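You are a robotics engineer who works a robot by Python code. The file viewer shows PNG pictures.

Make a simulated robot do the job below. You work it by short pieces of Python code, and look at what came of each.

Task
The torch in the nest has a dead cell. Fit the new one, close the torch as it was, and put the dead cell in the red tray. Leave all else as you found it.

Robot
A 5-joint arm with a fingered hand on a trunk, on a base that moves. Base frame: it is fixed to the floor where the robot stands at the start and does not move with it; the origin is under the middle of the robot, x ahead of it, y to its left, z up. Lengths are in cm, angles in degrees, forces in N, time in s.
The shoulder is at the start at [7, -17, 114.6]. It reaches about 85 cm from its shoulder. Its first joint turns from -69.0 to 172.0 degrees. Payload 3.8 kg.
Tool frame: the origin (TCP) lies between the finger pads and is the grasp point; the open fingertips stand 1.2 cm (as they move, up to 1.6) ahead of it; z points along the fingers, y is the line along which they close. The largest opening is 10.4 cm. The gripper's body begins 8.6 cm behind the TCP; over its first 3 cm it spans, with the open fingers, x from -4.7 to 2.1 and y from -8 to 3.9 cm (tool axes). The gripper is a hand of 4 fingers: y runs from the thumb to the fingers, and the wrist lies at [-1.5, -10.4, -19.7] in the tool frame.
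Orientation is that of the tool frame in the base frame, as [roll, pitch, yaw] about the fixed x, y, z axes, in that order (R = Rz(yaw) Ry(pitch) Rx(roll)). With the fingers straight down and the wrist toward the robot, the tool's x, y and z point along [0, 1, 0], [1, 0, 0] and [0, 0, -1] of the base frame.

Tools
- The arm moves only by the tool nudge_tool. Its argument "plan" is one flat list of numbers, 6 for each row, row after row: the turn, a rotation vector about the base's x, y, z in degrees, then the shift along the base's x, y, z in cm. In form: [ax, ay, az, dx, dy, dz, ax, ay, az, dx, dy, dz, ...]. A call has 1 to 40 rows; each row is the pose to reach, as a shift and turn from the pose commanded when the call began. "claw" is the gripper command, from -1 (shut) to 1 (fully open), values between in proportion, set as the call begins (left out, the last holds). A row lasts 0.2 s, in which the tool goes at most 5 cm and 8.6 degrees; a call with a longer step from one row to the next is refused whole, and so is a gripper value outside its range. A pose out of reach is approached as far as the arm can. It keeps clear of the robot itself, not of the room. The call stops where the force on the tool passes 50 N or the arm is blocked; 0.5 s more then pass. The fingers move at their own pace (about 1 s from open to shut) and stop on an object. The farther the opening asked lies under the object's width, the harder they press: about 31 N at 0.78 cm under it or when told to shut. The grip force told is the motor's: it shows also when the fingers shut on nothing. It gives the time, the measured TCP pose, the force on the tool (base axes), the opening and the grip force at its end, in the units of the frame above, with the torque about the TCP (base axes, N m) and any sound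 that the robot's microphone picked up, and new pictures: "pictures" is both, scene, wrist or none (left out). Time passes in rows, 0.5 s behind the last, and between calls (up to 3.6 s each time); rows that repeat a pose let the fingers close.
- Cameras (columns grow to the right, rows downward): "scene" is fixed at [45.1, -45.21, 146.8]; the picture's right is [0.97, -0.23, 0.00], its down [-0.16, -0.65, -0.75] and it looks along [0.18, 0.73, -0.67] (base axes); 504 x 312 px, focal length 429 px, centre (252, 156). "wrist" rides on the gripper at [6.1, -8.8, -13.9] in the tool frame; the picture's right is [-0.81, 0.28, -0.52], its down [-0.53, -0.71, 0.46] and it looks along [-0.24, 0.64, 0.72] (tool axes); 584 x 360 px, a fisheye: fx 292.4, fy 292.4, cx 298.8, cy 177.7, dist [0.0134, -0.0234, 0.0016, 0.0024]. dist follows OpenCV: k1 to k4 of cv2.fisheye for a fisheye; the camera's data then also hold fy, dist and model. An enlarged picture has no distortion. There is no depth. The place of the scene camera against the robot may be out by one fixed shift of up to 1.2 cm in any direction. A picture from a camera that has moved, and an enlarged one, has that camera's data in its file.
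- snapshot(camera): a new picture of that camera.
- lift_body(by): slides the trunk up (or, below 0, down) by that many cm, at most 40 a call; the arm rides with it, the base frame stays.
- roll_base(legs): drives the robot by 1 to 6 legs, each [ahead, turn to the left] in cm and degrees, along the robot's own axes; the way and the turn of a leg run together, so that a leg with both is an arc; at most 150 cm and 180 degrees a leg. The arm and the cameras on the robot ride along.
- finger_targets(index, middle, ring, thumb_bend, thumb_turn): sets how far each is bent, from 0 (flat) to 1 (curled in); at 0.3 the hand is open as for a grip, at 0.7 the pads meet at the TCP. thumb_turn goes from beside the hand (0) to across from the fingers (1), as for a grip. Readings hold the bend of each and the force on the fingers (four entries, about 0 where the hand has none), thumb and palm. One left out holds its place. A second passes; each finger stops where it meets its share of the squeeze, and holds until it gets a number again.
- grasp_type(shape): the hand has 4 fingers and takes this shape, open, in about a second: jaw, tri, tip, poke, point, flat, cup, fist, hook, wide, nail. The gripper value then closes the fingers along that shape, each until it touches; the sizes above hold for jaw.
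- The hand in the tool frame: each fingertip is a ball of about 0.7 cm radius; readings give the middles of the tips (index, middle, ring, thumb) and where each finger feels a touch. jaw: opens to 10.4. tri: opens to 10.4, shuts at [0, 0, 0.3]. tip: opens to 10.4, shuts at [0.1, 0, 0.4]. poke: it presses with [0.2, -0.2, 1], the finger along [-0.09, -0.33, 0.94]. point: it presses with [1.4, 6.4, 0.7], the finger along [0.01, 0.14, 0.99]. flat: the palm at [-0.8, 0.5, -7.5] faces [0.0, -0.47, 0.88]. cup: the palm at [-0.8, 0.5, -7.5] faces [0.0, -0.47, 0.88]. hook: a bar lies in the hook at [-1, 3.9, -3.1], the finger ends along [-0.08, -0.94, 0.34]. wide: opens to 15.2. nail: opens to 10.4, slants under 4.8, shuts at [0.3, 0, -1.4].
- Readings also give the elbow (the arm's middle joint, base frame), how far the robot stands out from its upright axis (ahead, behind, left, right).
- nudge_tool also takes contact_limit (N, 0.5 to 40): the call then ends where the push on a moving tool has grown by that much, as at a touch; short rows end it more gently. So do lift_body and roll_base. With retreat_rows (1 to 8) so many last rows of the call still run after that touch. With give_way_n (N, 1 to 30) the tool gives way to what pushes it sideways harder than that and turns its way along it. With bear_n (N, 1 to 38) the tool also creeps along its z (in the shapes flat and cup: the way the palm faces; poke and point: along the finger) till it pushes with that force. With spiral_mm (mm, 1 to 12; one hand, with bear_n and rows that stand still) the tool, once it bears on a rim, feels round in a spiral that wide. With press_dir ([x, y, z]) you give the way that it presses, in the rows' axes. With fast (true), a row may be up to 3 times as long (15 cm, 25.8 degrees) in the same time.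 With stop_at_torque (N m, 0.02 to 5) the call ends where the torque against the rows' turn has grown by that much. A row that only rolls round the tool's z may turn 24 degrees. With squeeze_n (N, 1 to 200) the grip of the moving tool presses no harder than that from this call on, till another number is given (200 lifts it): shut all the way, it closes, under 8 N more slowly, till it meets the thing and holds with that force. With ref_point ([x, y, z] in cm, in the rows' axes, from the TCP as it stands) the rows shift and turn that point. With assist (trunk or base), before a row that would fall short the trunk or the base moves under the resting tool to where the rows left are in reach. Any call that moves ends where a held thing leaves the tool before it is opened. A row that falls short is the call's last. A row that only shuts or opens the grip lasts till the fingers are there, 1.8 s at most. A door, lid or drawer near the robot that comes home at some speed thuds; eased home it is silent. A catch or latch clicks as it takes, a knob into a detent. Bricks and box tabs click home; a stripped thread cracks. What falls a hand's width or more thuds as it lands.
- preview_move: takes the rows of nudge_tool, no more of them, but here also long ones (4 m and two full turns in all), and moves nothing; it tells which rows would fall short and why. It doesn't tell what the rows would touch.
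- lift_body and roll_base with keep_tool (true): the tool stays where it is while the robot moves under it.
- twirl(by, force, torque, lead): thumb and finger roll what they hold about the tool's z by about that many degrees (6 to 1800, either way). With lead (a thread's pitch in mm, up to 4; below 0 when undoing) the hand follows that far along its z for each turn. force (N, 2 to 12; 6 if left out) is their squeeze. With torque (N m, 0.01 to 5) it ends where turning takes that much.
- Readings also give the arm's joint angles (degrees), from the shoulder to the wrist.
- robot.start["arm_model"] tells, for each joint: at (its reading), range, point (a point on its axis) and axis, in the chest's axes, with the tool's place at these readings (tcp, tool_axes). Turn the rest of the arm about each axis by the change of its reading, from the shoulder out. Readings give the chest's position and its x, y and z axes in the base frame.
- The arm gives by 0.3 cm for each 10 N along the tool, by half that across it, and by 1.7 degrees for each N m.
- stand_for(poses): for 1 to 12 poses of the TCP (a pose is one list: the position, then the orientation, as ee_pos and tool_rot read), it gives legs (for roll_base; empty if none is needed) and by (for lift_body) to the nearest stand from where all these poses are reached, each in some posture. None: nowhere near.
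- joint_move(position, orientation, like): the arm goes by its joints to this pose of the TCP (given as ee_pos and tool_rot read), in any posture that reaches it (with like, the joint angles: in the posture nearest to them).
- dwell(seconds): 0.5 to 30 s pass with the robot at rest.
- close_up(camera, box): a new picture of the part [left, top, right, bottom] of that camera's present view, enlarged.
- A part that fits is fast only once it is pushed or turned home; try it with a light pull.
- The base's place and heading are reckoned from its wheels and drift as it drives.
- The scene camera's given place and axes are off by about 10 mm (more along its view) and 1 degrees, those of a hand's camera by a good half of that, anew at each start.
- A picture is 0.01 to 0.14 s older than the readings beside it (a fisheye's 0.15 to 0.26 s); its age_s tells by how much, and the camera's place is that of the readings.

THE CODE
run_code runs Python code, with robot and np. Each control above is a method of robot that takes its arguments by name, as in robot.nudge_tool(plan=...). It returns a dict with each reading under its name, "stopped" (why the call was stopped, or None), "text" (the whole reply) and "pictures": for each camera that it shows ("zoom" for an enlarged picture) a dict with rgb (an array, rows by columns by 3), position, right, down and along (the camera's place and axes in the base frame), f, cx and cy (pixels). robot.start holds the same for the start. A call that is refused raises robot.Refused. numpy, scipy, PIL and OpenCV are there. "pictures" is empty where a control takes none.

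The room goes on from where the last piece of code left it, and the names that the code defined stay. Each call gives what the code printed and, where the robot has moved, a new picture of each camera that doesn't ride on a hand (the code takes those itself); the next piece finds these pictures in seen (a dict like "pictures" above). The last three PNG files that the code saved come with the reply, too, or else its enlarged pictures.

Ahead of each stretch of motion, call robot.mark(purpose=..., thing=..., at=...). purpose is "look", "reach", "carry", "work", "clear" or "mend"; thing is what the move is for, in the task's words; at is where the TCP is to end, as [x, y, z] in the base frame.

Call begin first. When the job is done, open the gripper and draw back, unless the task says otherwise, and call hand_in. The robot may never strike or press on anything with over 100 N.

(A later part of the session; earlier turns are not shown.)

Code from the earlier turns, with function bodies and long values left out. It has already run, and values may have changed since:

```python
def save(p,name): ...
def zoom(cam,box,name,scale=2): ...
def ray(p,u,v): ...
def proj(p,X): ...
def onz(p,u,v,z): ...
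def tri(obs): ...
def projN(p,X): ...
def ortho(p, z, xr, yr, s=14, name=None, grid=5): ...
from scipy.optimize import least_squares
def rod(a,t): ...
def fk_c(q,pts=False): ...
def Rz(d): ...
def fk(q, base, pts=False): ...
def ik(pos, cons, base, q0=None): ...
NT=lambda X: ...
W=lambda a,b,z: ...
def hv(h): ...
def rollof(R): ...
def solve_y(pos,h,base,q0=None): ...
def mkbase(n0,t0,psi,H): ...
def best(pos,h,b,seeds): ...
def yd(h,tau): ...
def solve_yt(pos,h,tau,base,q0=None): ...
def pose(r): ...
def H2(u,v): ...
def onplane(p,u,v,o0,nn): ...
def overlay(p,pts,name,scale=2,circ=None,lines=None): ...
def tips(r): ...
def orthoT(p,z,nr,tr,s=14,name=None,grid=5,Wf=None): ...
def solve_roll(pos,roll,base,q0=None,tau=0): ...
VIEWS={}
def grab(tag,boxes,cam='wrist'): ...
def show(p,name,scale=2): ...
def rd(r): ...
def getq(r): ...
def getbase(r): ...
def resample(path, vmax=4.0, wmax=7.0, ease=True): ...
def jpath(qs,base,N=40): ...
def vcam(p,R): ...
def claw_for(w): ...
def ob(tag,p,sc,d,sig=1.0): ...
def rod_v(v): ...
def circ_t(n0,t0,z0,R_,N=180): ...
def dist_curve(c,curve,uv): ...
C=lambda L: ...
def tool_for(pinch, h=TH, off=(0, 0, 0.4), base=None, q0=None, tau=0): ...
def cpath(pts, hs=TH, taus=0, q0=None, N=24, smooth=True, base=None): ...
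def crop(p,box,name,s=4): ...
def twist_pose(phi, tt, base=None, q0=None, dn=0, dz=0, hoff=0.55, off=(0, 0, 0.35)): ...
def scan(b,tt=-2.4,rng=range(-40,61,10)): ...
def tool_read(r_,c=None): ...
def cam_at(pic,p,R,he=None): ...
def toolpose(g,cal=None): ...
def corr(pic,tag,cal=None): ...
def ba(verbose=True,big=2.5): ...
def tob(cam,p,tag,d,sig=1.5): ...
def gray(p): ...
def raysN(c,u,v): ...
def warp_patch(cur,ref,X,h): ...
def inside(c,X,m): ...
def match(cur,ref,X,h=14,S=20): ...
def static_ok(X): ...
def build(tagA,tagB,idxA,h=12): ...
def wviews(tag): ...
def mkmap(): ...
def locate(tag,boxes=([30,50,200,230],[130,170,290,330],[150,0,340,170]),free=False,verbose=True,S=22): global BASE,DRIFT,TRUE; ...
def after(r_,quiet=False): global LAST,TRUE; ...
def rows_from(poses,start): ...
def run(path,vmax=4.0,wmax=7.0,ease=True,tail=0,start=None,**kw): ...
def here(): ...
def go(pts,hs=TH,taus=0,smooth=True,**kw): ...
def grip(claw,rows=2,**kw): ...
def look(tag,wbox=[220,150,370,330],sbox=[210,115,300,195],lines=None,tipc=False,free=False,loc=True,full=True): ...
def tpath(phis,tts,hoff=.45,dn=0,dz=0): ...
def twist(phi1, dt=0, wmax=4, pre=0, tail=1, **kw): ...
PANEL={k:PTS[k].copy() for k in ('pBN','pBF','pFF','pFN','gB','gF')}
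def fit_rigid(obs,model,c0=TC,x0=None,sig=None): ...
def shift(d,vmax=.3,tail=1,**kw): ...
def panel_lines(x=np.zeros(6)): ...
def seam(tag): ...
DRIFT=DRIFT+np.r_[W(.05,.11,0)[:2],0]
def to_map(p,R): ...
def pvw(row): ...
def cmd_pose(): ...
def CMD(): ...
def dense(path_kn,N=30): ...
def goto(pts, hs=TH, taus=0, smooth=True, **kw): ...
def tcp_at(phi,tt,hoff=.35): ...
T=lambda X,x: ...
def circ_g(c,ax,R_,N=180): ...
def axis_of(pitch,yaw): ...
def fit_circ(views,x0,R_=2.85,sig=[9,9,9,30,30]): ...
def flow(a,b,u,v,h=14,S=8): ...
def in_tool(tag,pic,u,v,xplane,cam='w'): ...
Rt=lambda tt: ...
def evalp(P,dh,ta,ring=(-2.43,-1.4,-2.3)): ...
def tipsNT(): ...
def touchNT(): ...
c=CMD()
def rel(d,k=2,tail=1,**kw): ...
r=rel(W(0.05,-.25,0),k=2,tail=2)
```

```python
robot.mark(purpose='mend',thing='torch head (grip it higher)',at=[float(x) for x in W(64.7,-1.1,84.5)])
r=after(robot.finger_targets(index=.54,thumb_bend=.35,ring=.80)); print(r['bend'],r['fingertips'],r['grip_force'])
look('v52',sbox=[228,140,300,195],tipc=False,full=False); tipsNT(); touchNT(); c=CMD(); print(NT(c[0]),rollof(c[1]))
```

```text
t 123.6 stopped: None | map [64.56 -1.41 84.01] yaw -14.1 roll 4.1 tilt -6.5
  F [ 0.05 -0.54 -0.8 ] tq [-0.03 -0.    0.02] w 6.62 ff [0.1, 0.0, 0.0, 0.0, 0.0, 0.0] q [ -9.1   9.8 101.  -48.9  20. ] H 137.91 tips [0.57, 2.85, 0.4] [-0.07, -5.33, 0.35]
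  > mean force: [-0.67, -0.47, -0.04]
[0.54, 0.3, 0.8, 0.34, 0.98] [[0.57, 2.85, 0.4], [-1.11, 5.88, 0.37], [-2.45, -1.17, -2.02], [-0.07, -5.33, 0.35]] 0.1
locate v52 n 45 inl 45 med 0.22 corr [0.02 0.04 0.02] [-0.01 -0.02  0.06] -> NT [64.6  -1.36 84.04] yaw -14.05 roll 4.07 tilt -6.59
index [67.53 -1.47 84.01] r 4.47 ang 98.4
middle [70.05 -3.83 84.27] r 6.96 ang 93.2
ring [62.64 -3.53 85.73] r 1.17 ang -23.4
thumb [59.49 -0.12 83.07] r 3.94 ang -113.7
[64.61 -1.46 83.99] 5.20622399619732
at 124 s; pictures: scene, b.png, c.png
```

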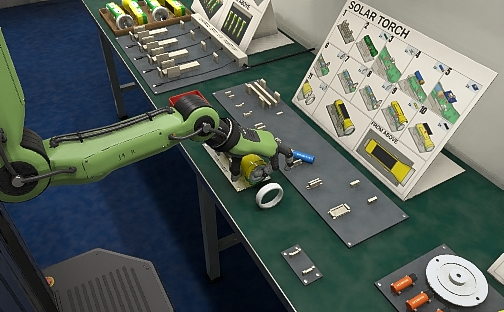

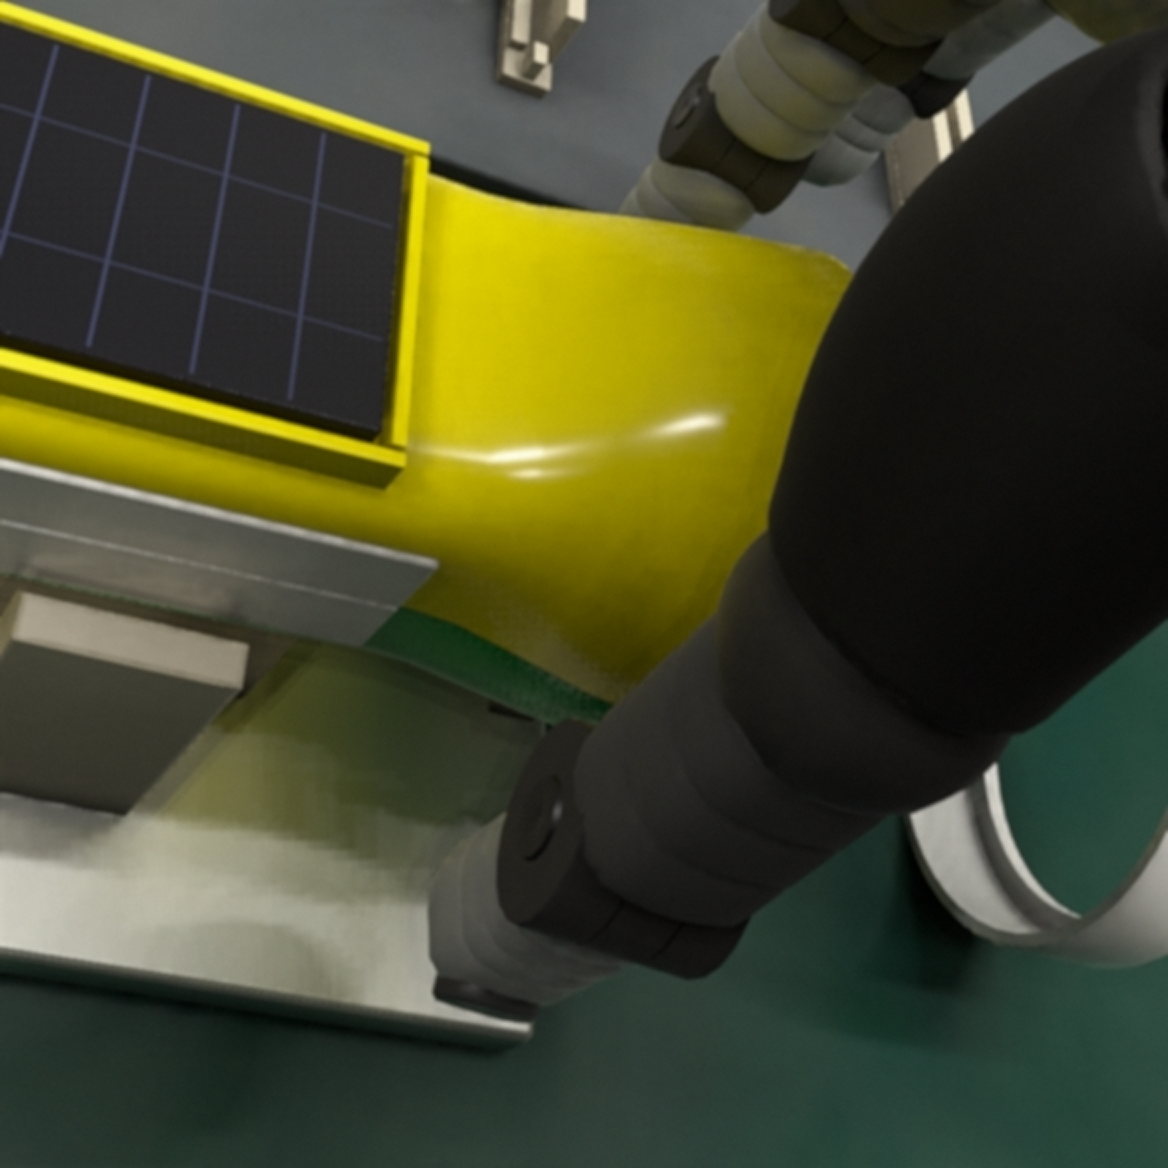

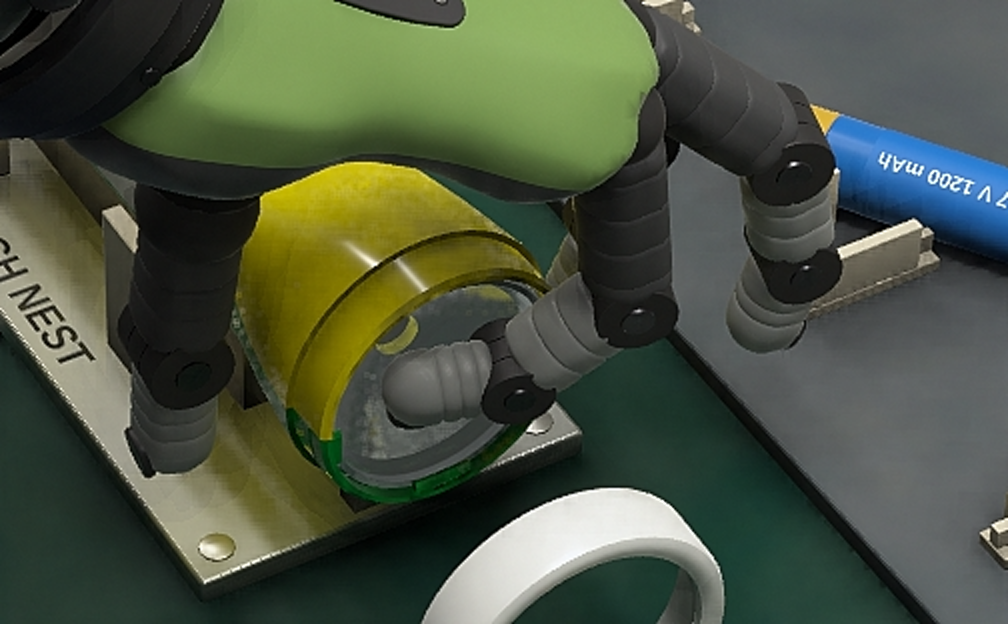

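```python
def fit_torch(tag,wpts,spts_circ=None,spts=None,x0=np.zeros(6),sig=[1,1,1,5,10,3],wi=0,si=1):
    cw=corr(VIEWS[tag][wi],tag); cs=corr(VIEWS[tag][si],'s')
    def f(x):
        o=[proj(cw,T(PANEL[k],x))-H2(u,v) for k,u,v in wpts]+[proj(cs,T(PANEL[k],x))-H2(u,v) for k,u,v in (spts or [])]
        for (tt,R_,uv) in (spts_circ or []): o.append(dist_curve(cs,[T(X,x) for X in circ_t(63.3,tt,84.66,R_,90)],[H2(*p) for p in uv]))
        return np.r_[np.concatenate(o),x/np.array(sig)]
    s=least_squares(f,x0,loss='soft_l1'); x=s.x
    L=panel_lines(x)+[[T(X,x) for X in circ_t(63.3,-2.94,84.66,2.65)],[T(X,x) for X in circ_t(63.3,-1.89,84.66,2.8)]]
    overlay(cw,[T(PANEL[k],x) for k in PANEL],'b.png',lines=L); overlay(cs,[],'c.png',lines=L)
    print('x',x,'res',np.abs(s.fun).max(),'front',NT(T(W(63.3,-2.94,84.66),x)),'t4',NT(T(W(63.3,4,84.66),x)),'tail',NT(T(W(63.3,14.2,84.66),x)))
    return x
x=fit_torch('v52',[('pFF',404,158),('pFN',376,437),('gF',436,565)],[(-1.89,2.8,[(287,400),(300,340),(345,282),(400,245),(460,230),(510,236)]),(-2.94,2.65,[(320,430),(335,370),(380,315),(440,278),(500,268),(345,488),(395,504),(450,492)])])
```

```text
x [ 0.24 -0.13  0.13 -2.53  0.53  0.49] res 1.4351642052456155 front [63.54 -3.07 84.81] t4 [63.48  3.86 84.5 ] tail [63.39 14.05 84.05]
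at 124 s; pictures: b.png, c.png
```

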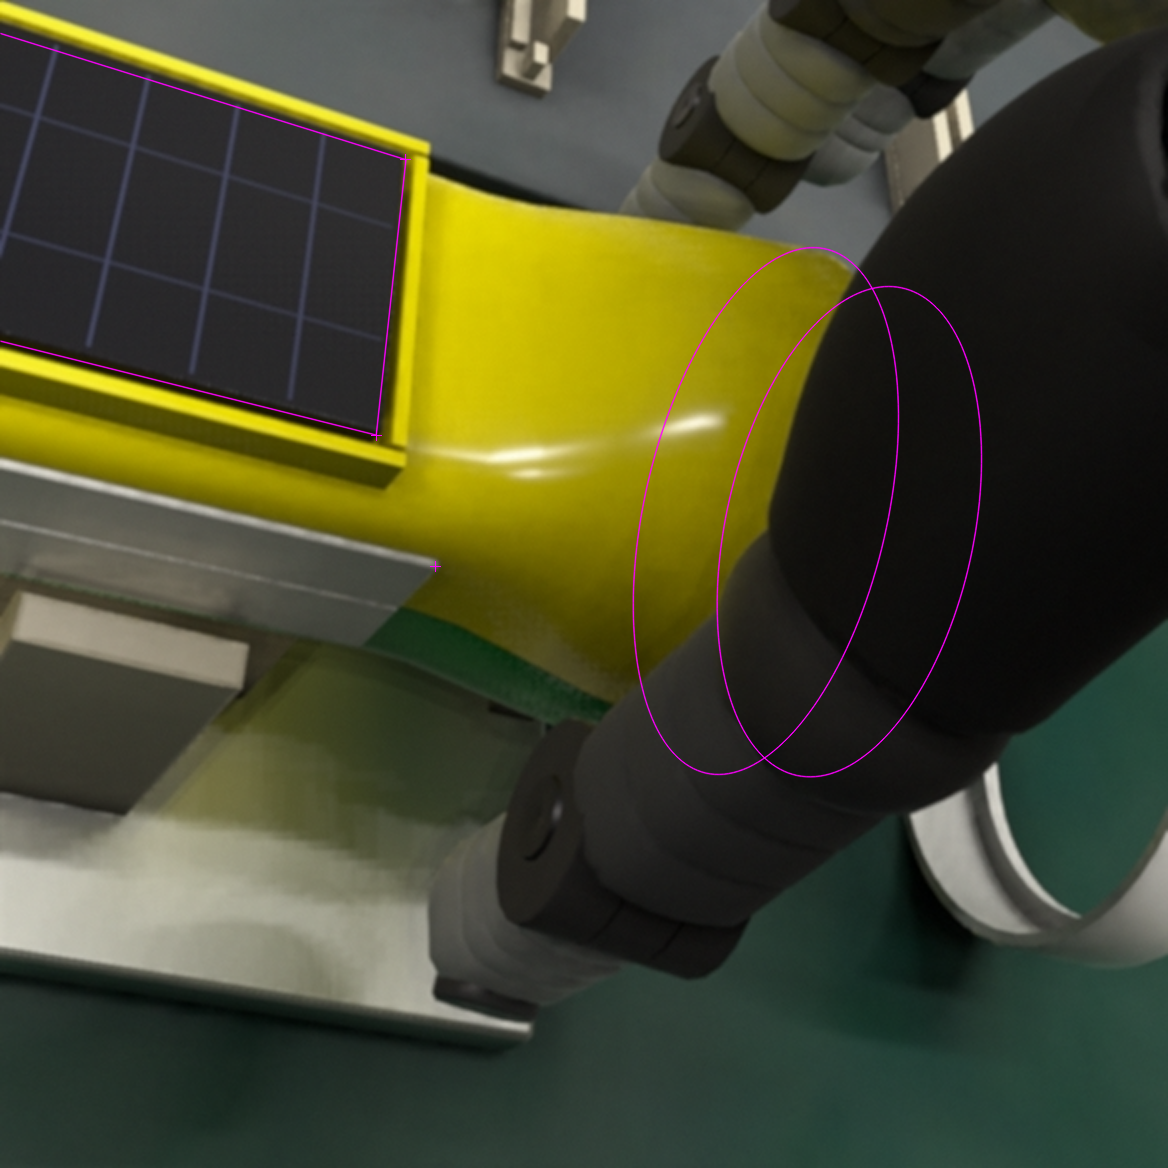

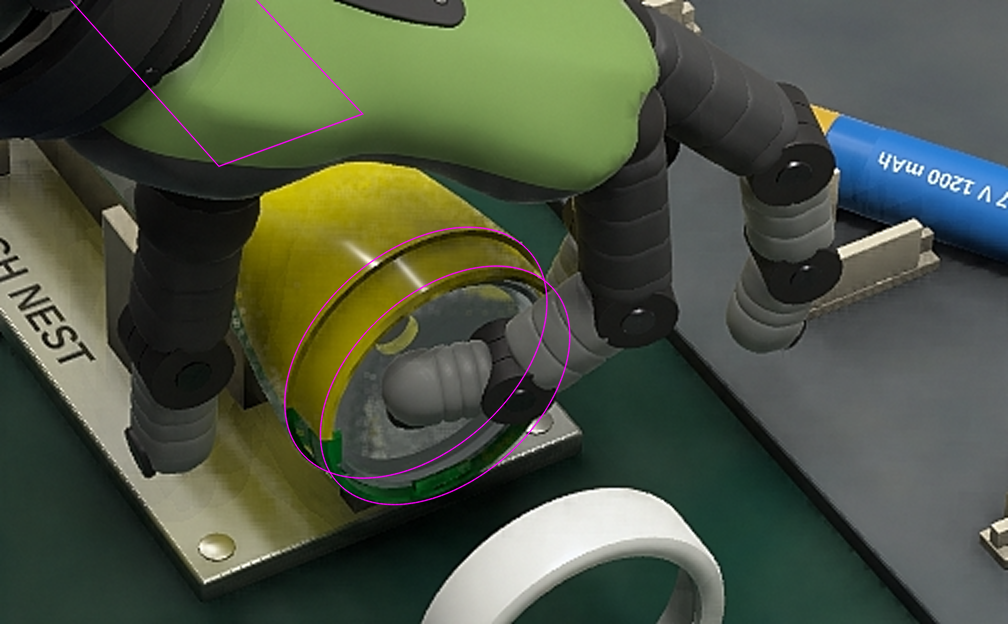

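```python
TAX=np.array([63.55,84.72])
D=Rz(-DRIFT[2]); pl=[]
for d in [(.15,0,.25),(.33,.03,.52),(.33,.14,.54),(.33,.24,.54),(.33,.32,.54),(.33,.39,.54),(.33,.39,.54)]: pl+=[0,0,0]+[float(x) for x in D@W(*d)]
r=after(robot.nudge_tool(plan=pl,contact_limit=1.5)); print(r['bend'],r['fingertips'])
look('v53',sbox=[228,140,300,195],tipc=False,full=False); tipsNT(); touchNT()
```

```text
t 125.2 stopped: None | map [64.96 -1.14 84.63] yaw -14.0 roll 4.2 tilt -6.6
  F [-0.84  0.34 -0.3 ] tq [ 0.   -0.03 -0.02] w 6.62 ff [0.0, 0.0, 0.0, 0.0, 0.0, 0.0] q [ -8.5   9.5 101.7 -50.1  19.6] H 137.91 tips [0.57, 2.85, 0.4] [-0.07, -5.33, 0.35]
[0.54, 0.3, 0.8, 0.34, 0.98] [[0.57, 2.85, 0.4], [-1.11, 5.88, 0.37], [-2.44, -1.12, -1.88], [-0.07, -5.33, 0.35]]
locate v53 n 45 inl 44 med 0.28 corr [-0.01  0.08 -0.01] [-0.07  0.03 -0.  ] -> NT [64.97 -1.09 84.58] yaw -13.95 roll 4.10 tilt -6.56
index [67.9  -1.2  84.55] r 4.36 ang 92.2
middle [70.43 -3.55 84.81] r 6.88 ang 89.3
ring [63.09 -3.26 86.14] r 1.49 ang -18.1
thumb [59.86  0.14 83.62] r 3.85 ang -106.6
at 125 s; pictures: scene, b.png, c.png
```

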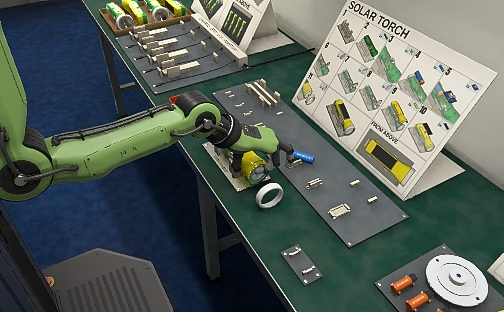

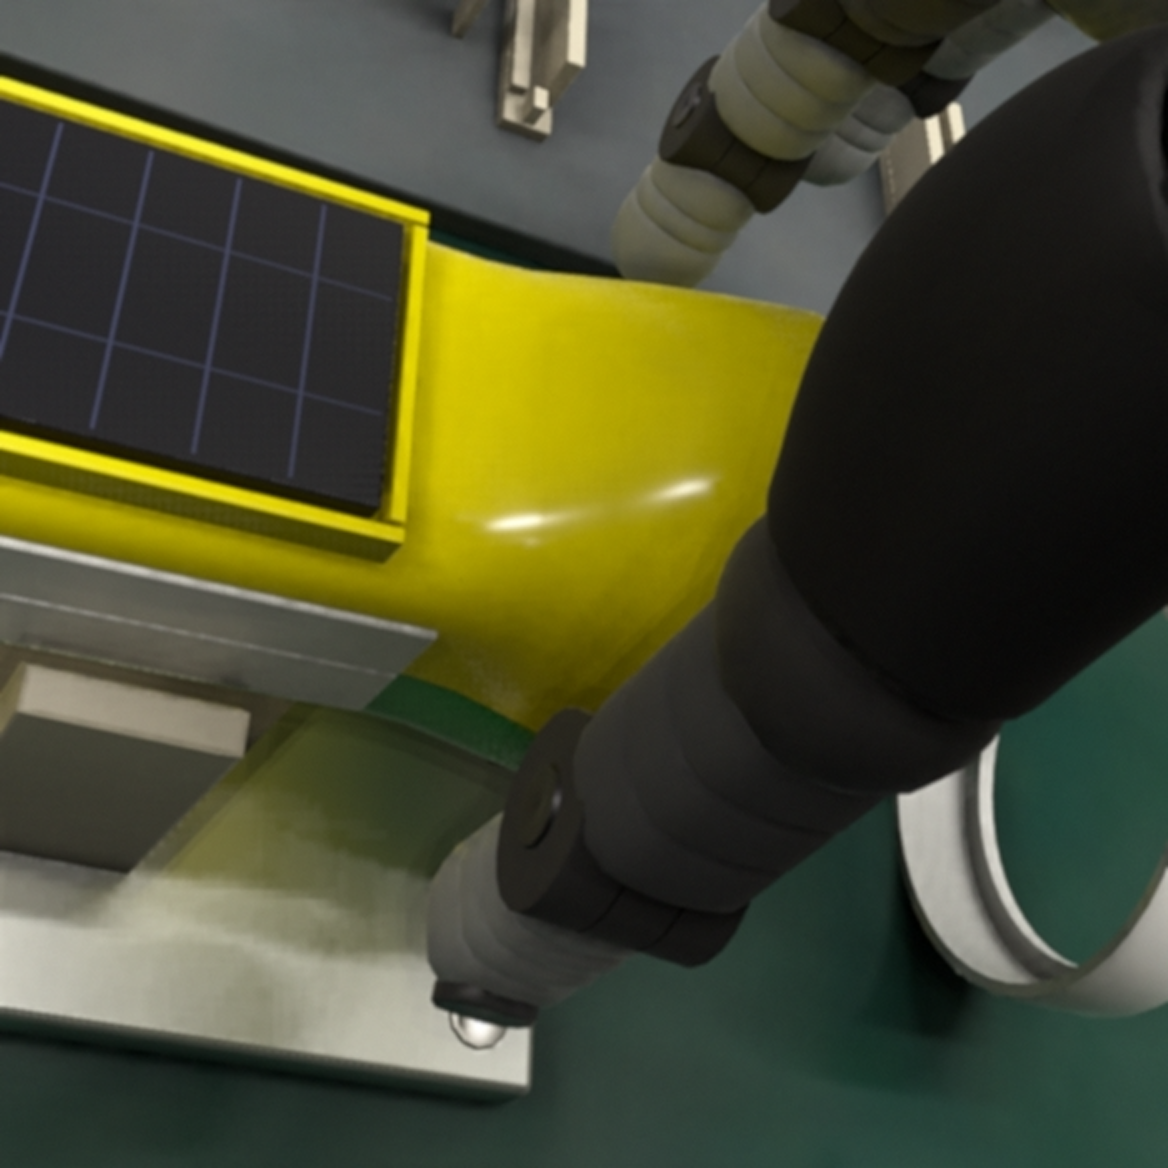

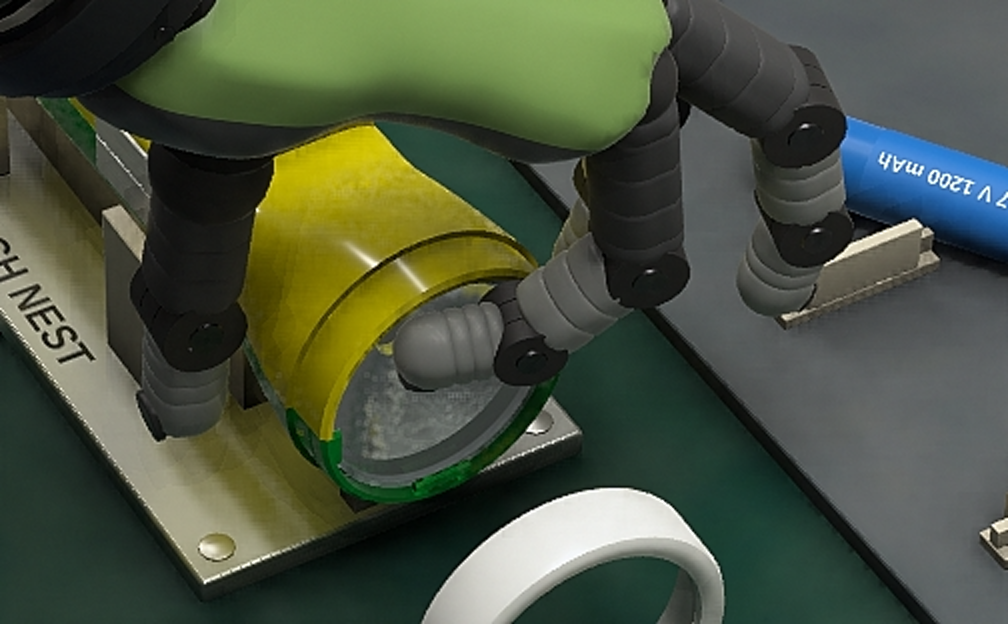

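```python
robot.mark(purpose='work',thing='torch top shell (pry it loose)',at=[float(x) for x in TRUE[0]])
r=after(robot.finger_targets(index=.7,thumb_bend=.41)); print(r['bend'],r['fingertips'],r['grip_force'])
look('v54',sbox=[228,140,300,195],tipc=False,full=False); tipsNT(); touchNT()
```

```text
t 126.7 stopped: None | map [65.02 -1.14 84.65] yaw -14.1 roll 4.3 tilt -6.8
  F [-0.54  0.67  1.3 ] tq [ 0.03 -0.02 -0.03] w 4.56 ff [5.1, 0.1, 0.0, 0.0, 5.8, 0.1] q [ -8.4   9.5 101.6 -50.   19.7] H 137.92 tips [0.61, 1.07, 0.52] [0.01, -4.93, 0.29]
  > mean force: [-0.15, 0.35, 0.03]
  > touch: [[0.52, 0.8, 0.31], -, -, [0.0, -4.31, 0.03]]
[0.64, 0.3, 0.8, 0.4, 0.99] [[0.61, 1.07, 0.52], [-1.11, 5.88, 0.37], [-2.44, -1.12, -1.88], [0.01, -4.93, 0.29]] 5.1
locate v54 n 45 inl 44 med 0.23 corr [-0.05  0.08 -0.01] [-0.1   0.06  0.04] -> NT [64.99 -1.08 84.61] yaw -13.98 roll 4.14 tilt -6.66
index [66.23 -0.73 84.26] r 2.72 ang 99.7
middle [70.45 -3.55 84.84] r 6.90 ang 89.0
ring [63.1  -3.26 86.16] r 1.51 ang -17.3
thumb [60.28  0.12 83.75] r 3.41 ang -106.6
touch index [65.92 -0.76 84.43] r 2.39 ang 97.0
touch thumb [60.84 -0.05 84.08] r 2.78 ang -103.4
at 127 s; pictures: scene, b.png, c.png
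```

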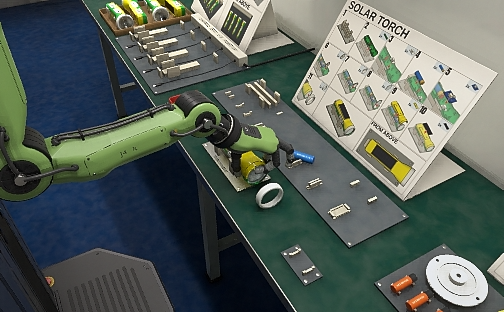

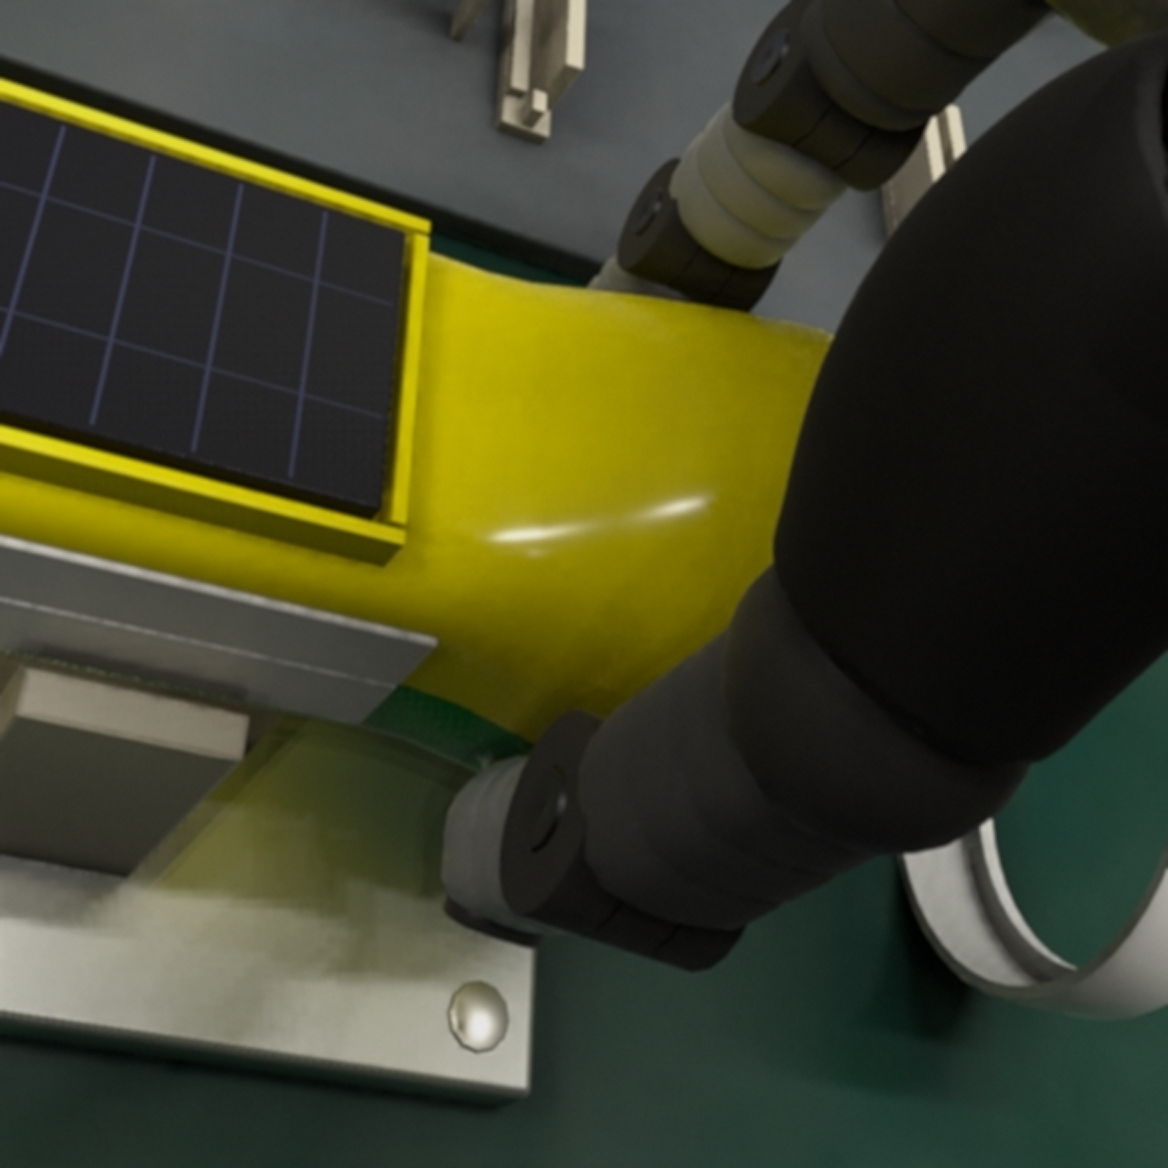

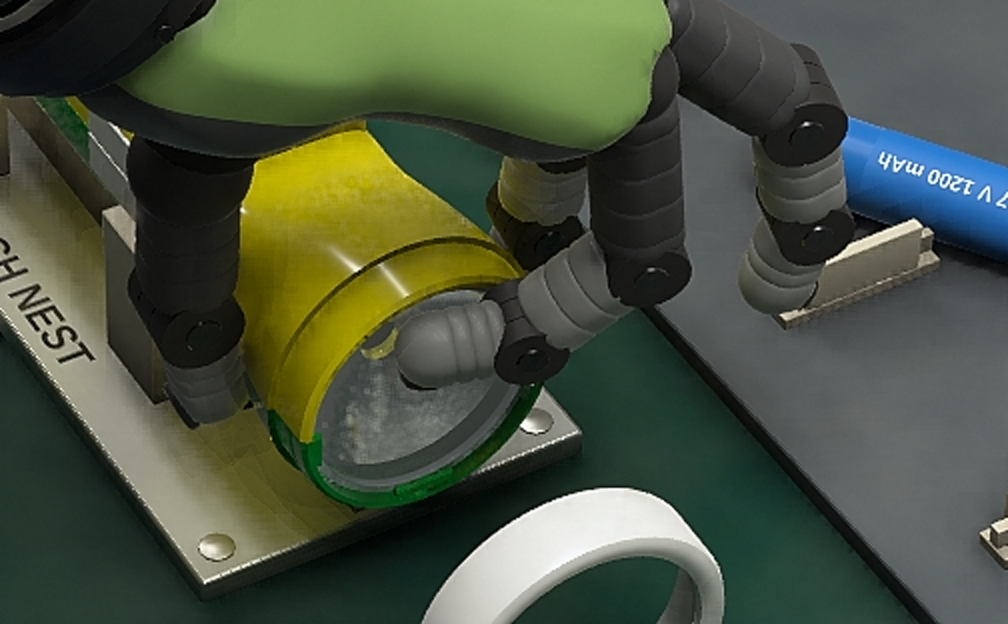

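```python
TAX=np.array([63.25,84.66])
r=after(robot.finger_targets(index=.72,thumb_bend=.44,ring=.815)); print(r['bend'],r['fingertips'],r['grip_force'])
look('v55',sbox=[228,140,300,195],tipc=False,full=False); tipsNT(); touchNT()
```

```text
t 127.9 stopped: None | map [64.95 -1.1  84.59] yaw -14.0 roll 4.3 tilt -6.6
  F [ 0.37 -0.52  0.7 ] tq [ 0.04 -0.02  0.04] w 4.46 ff [5.7, 0.1, 2.0, 0.0, 5.6, 0.0] q [ -8.5   9.4 101.6 -50.   19.6] H 137.92 tips [0.57, 1.47, 0.48] [0.08, -4.54, 0.23]
  > mean force: [-0.11, -0.12, 0.16]
  > touch: [[0.46, 1.02, 0.44], -, [-1.93, -1.76, -1.84], [0.0, -3.96, 0.18]]
[0.63, 0.3, 0.81, 0.44, 0.99] [[0.57, 1.47, 0.48], [-1.11, 5.88, 0.37], [-2.36, -1.12, -2.16], [0.08, -4.54, 0.23]] 6.8
locate v55 n 44 inl 43 med 0.27 corr [ 0.01  0.05 -0.03] [-0.1   0.02 -0.  ] -> NT [64.98 -1.08 84.52] yaw -13.95 roll 4.15 tilt -6.58
index [66.59 -0.86 84.26] r 3.37 ang 96.9
middle [70.44 -3.55 84.75] r 7.19 ang 89.3
ring [63.08 -3.19 86.37] r 1.71 ang -5.8
thumb [60.65  0.1  83.78] r 2.74 ang -108.7
touch index [66.13 -0.86 84.24] r 2.91 ang 98.3
touch ring [62.6  -2.61 86.01] r 1.49 ang -25.7
touch thumb [61.19 -0.12 83.89] r 2.20 ang -110.4
at 128 s; pictures: scene, b.png, c.png
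```

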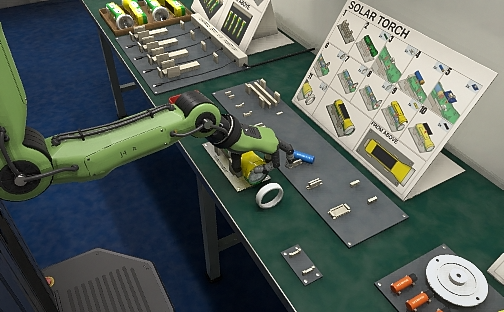

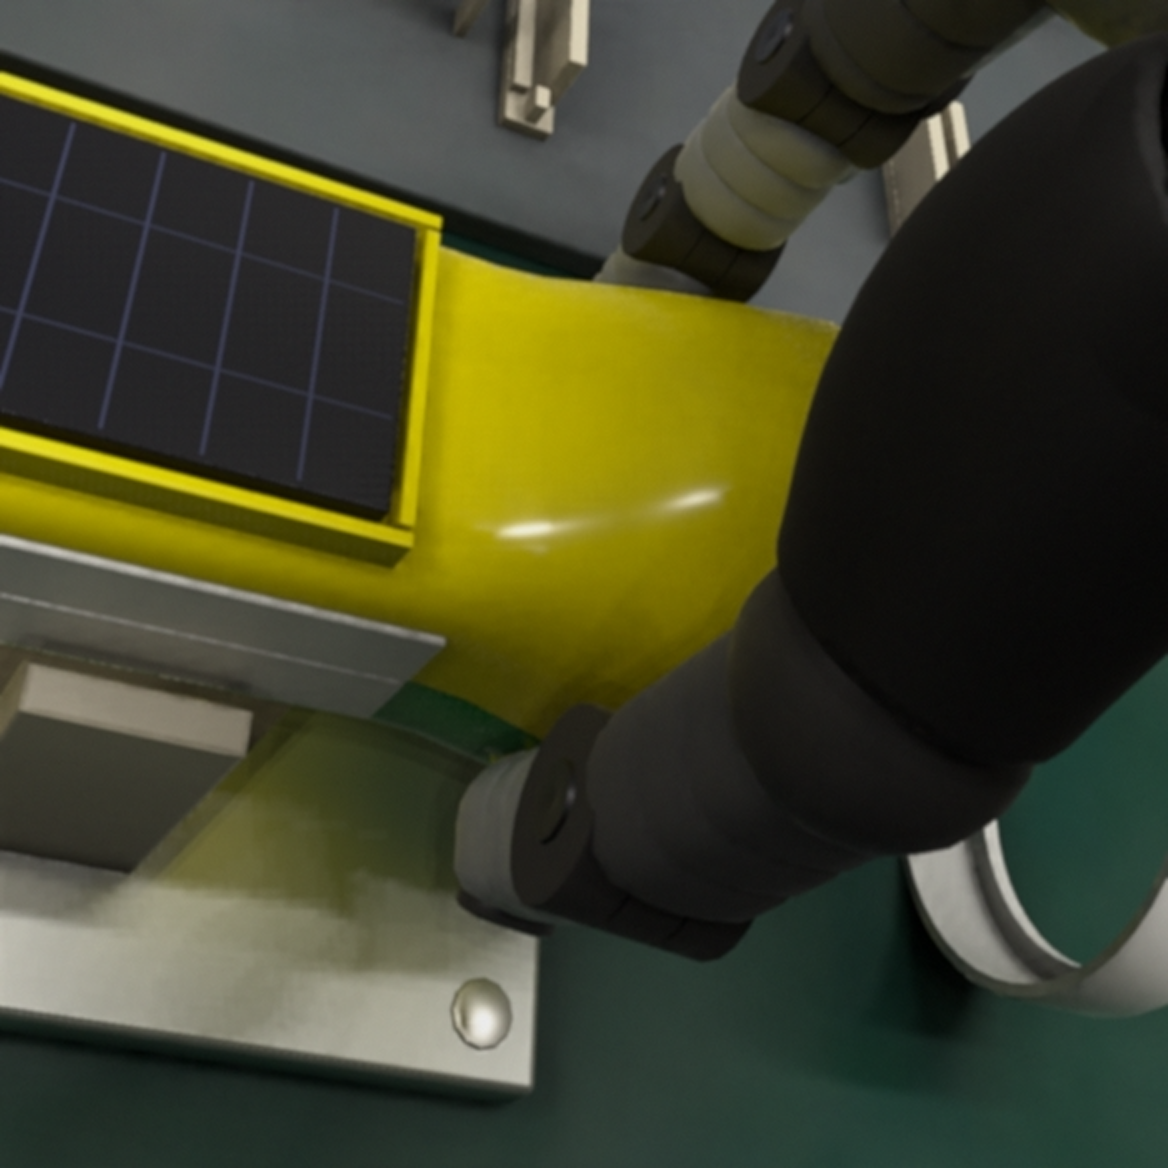

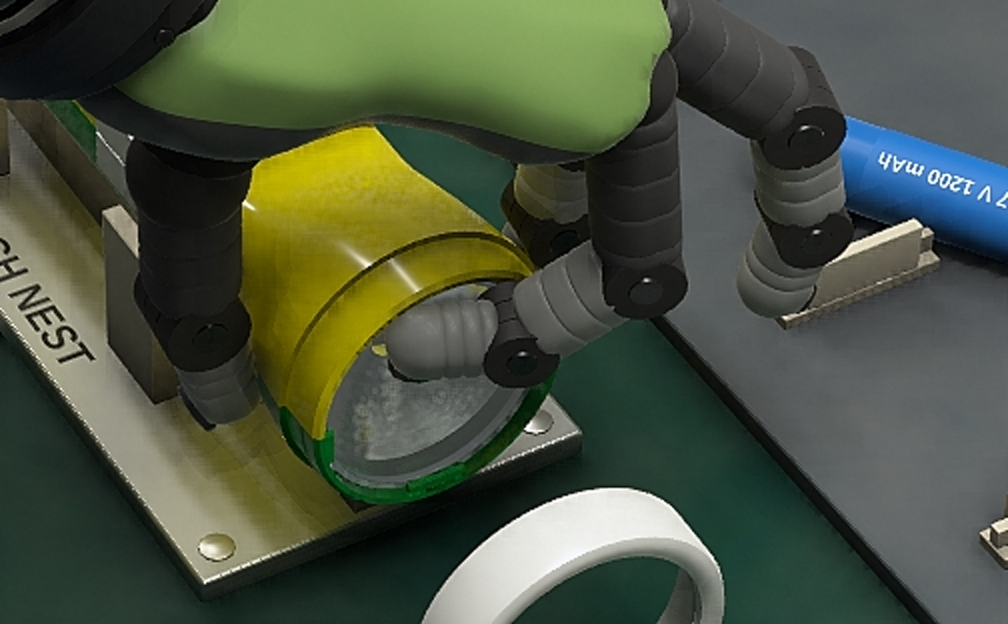

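```python
r=after(robot.finger_targets(ring=.85)); print(r['bend'],r['fingertips'],r['grip_force'])
look('v56',sbox=[228,140,300,195],tipc=False,full=False); tipsNT(); touchNT()
```

```text
t 129.6 stopped: None | map [64.99 -1.15 84.58] yaw -14.0 roll 4.1 tilt -6.6
  F [-0.63 -0.03 -0.1 ] tq [0.05 0.03 0.02] w 4.38 ff [4.0, 0.2, 1.7, 0.1, 5.6, 0.0] q [ -8.4   9.5 101.5 -50.   19.7] H 137.91 tips [0.78, 1.38, 0.51] [0.04, -4.45, 0.25]
  > mean force: [-0.38, -0.23, 0.13]
  > touch: [[0.59, 0.86, 0.36], -, [-2.21, -1.55, -3.17], [-0.03, -3.93, -0.01]]
[0.64, 0.3, 0.83, 0.45, 0.99] [[0.78, 1.38, 0.51], [-1.11, 5.88, 0.37], [-2.45, -1.32, -2.75], [0.04, -4.45, 0.25]] 5.5
locate v56 n 44 inl 43 med 0.30 corr [-0.03  0.13  0.05] [-0.01  0.03  0.05] -> NT [64.99 -1.05 84.59] yaw -13.98 roll 4.16 tilt -6.57
index [66.56 -0.6  84.3 ] r 3.33 ang 96.2
middle [70.44 -3.52 84.82] r 7.20 ang 88.7
ring [62.79 -3.23 86.99] r 2.37 ang -11.1
thumb [60.74  0.07 83.84] r 2.64 ang -108.1
touch index [66.   -0.67 84.38] r 2.76 ang 95.9
touch ring [62.57 -2.96 87.4 ] r 2.82 ang -13.9
touch thumb [61.19 -0.14 84.15] r 2.12 ang -103.9
at 130 s; pictures: scene, b.png, c.png
```

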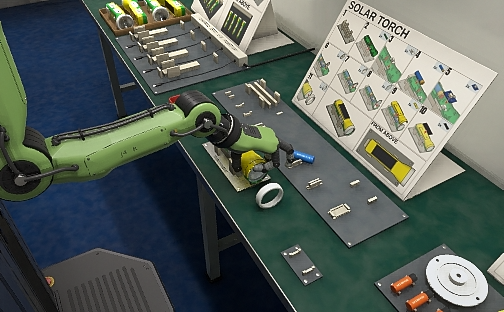

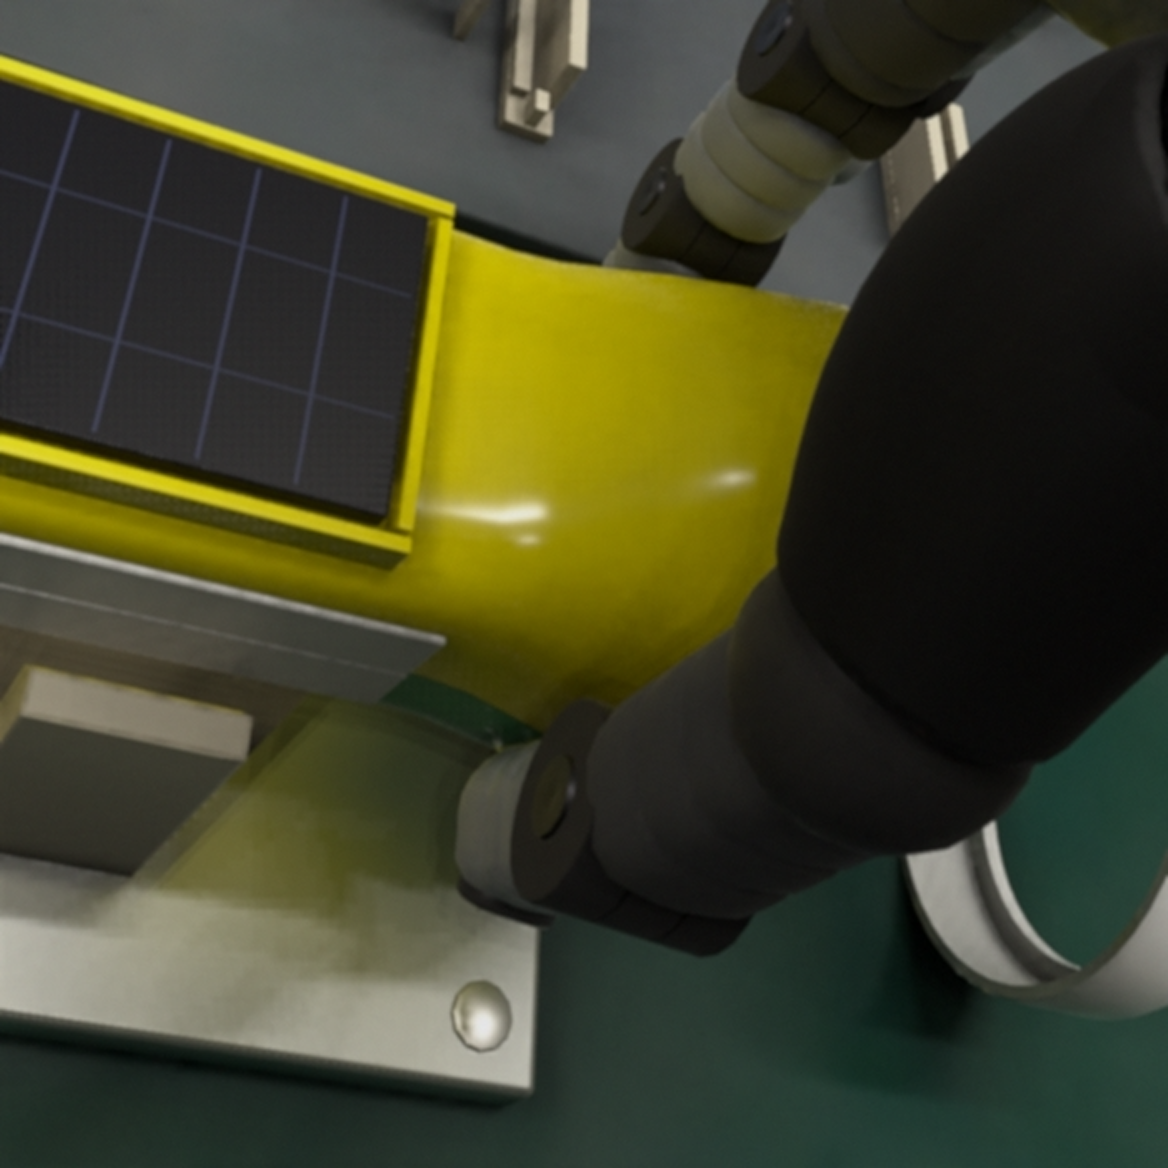

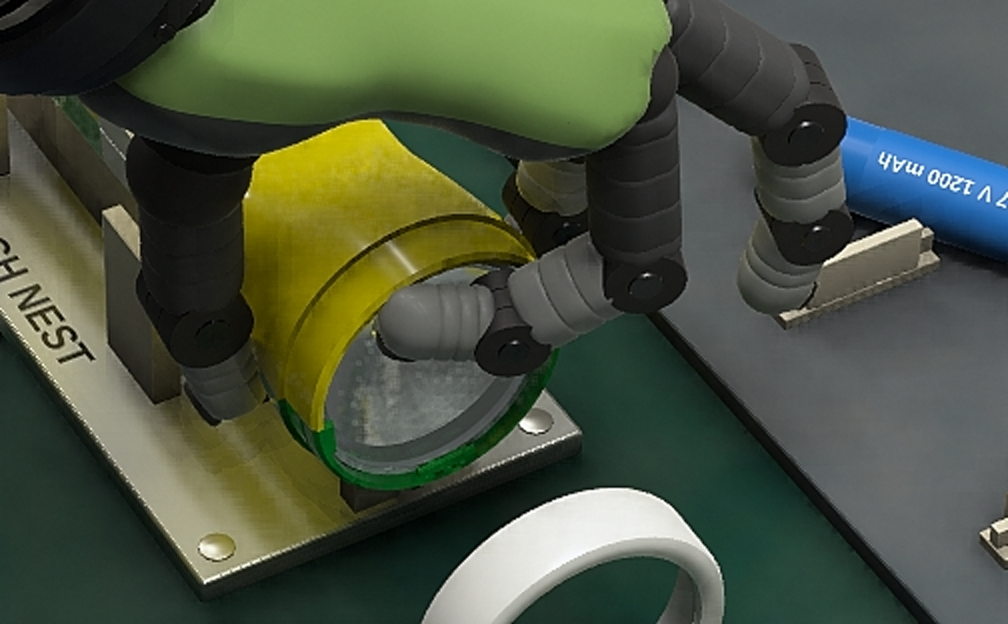

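```python
robot.mark(purpose='mend',thing='torch head (grip it harder)',at=[float(x) for x in TRUE[0]])
r=after(robot.finger_targets(index=.59,middle=.56,thumb_bend=.38,ring=.805)); print(r['bend'],r['fingertips'],r['grip_force'])
look('v57',sbox=[228,140,300,195],tipc=False,full=False); tipsNT(); touchNT()
```

```text
t 131.3 stopped: None | map [65.   -1.1  84.62] yaw -14.0 roll 4.2 tilt -6.6
  F [ 0.7 -0.1  0.1] tq [-0.01 -0.03  0.01] w 5.55 ff [0.0, 0.0, 0.1, 0.1, 0.1, 0.1] q [ -8.4   9.4 101.6 -50.   19.6] H 137.91 tips [0.57, 2.09, 0.36] [-0.29, -4.87, 0.29]
  > mean force: [-0.04, 0.0, -0.01]
[0.59, 0.56, 0.8, 0.38, 1.0] [[0.57, 2.09, 0.36], [-1.02, 2.43, 0.42], [-2.55, -1.2, -1.98], [-0.29, -4.87, 0.29]] 0.0
locate v57 n 45 inl 42 med 0.56 corr [-0.04  0.04 -0.05] [-0.06  0.02 -0.1 ] -> NT [64.98 -1.1  84.53] yaw -14.05 roll 4.12 tilt -6.61
index [67.17 -1.03 84.45] r 3.93 ang 93.0
middle [67.14 -2.65 84.32] r 3.90 ang 95.0
ring [62.97 -3.36 86.17] r 1.53 ang -10.5
thumb [60.25 -0.19 83.66] r 3.16 ang -108.5
at 133 s; pictures: scene, b.png, c.png
```

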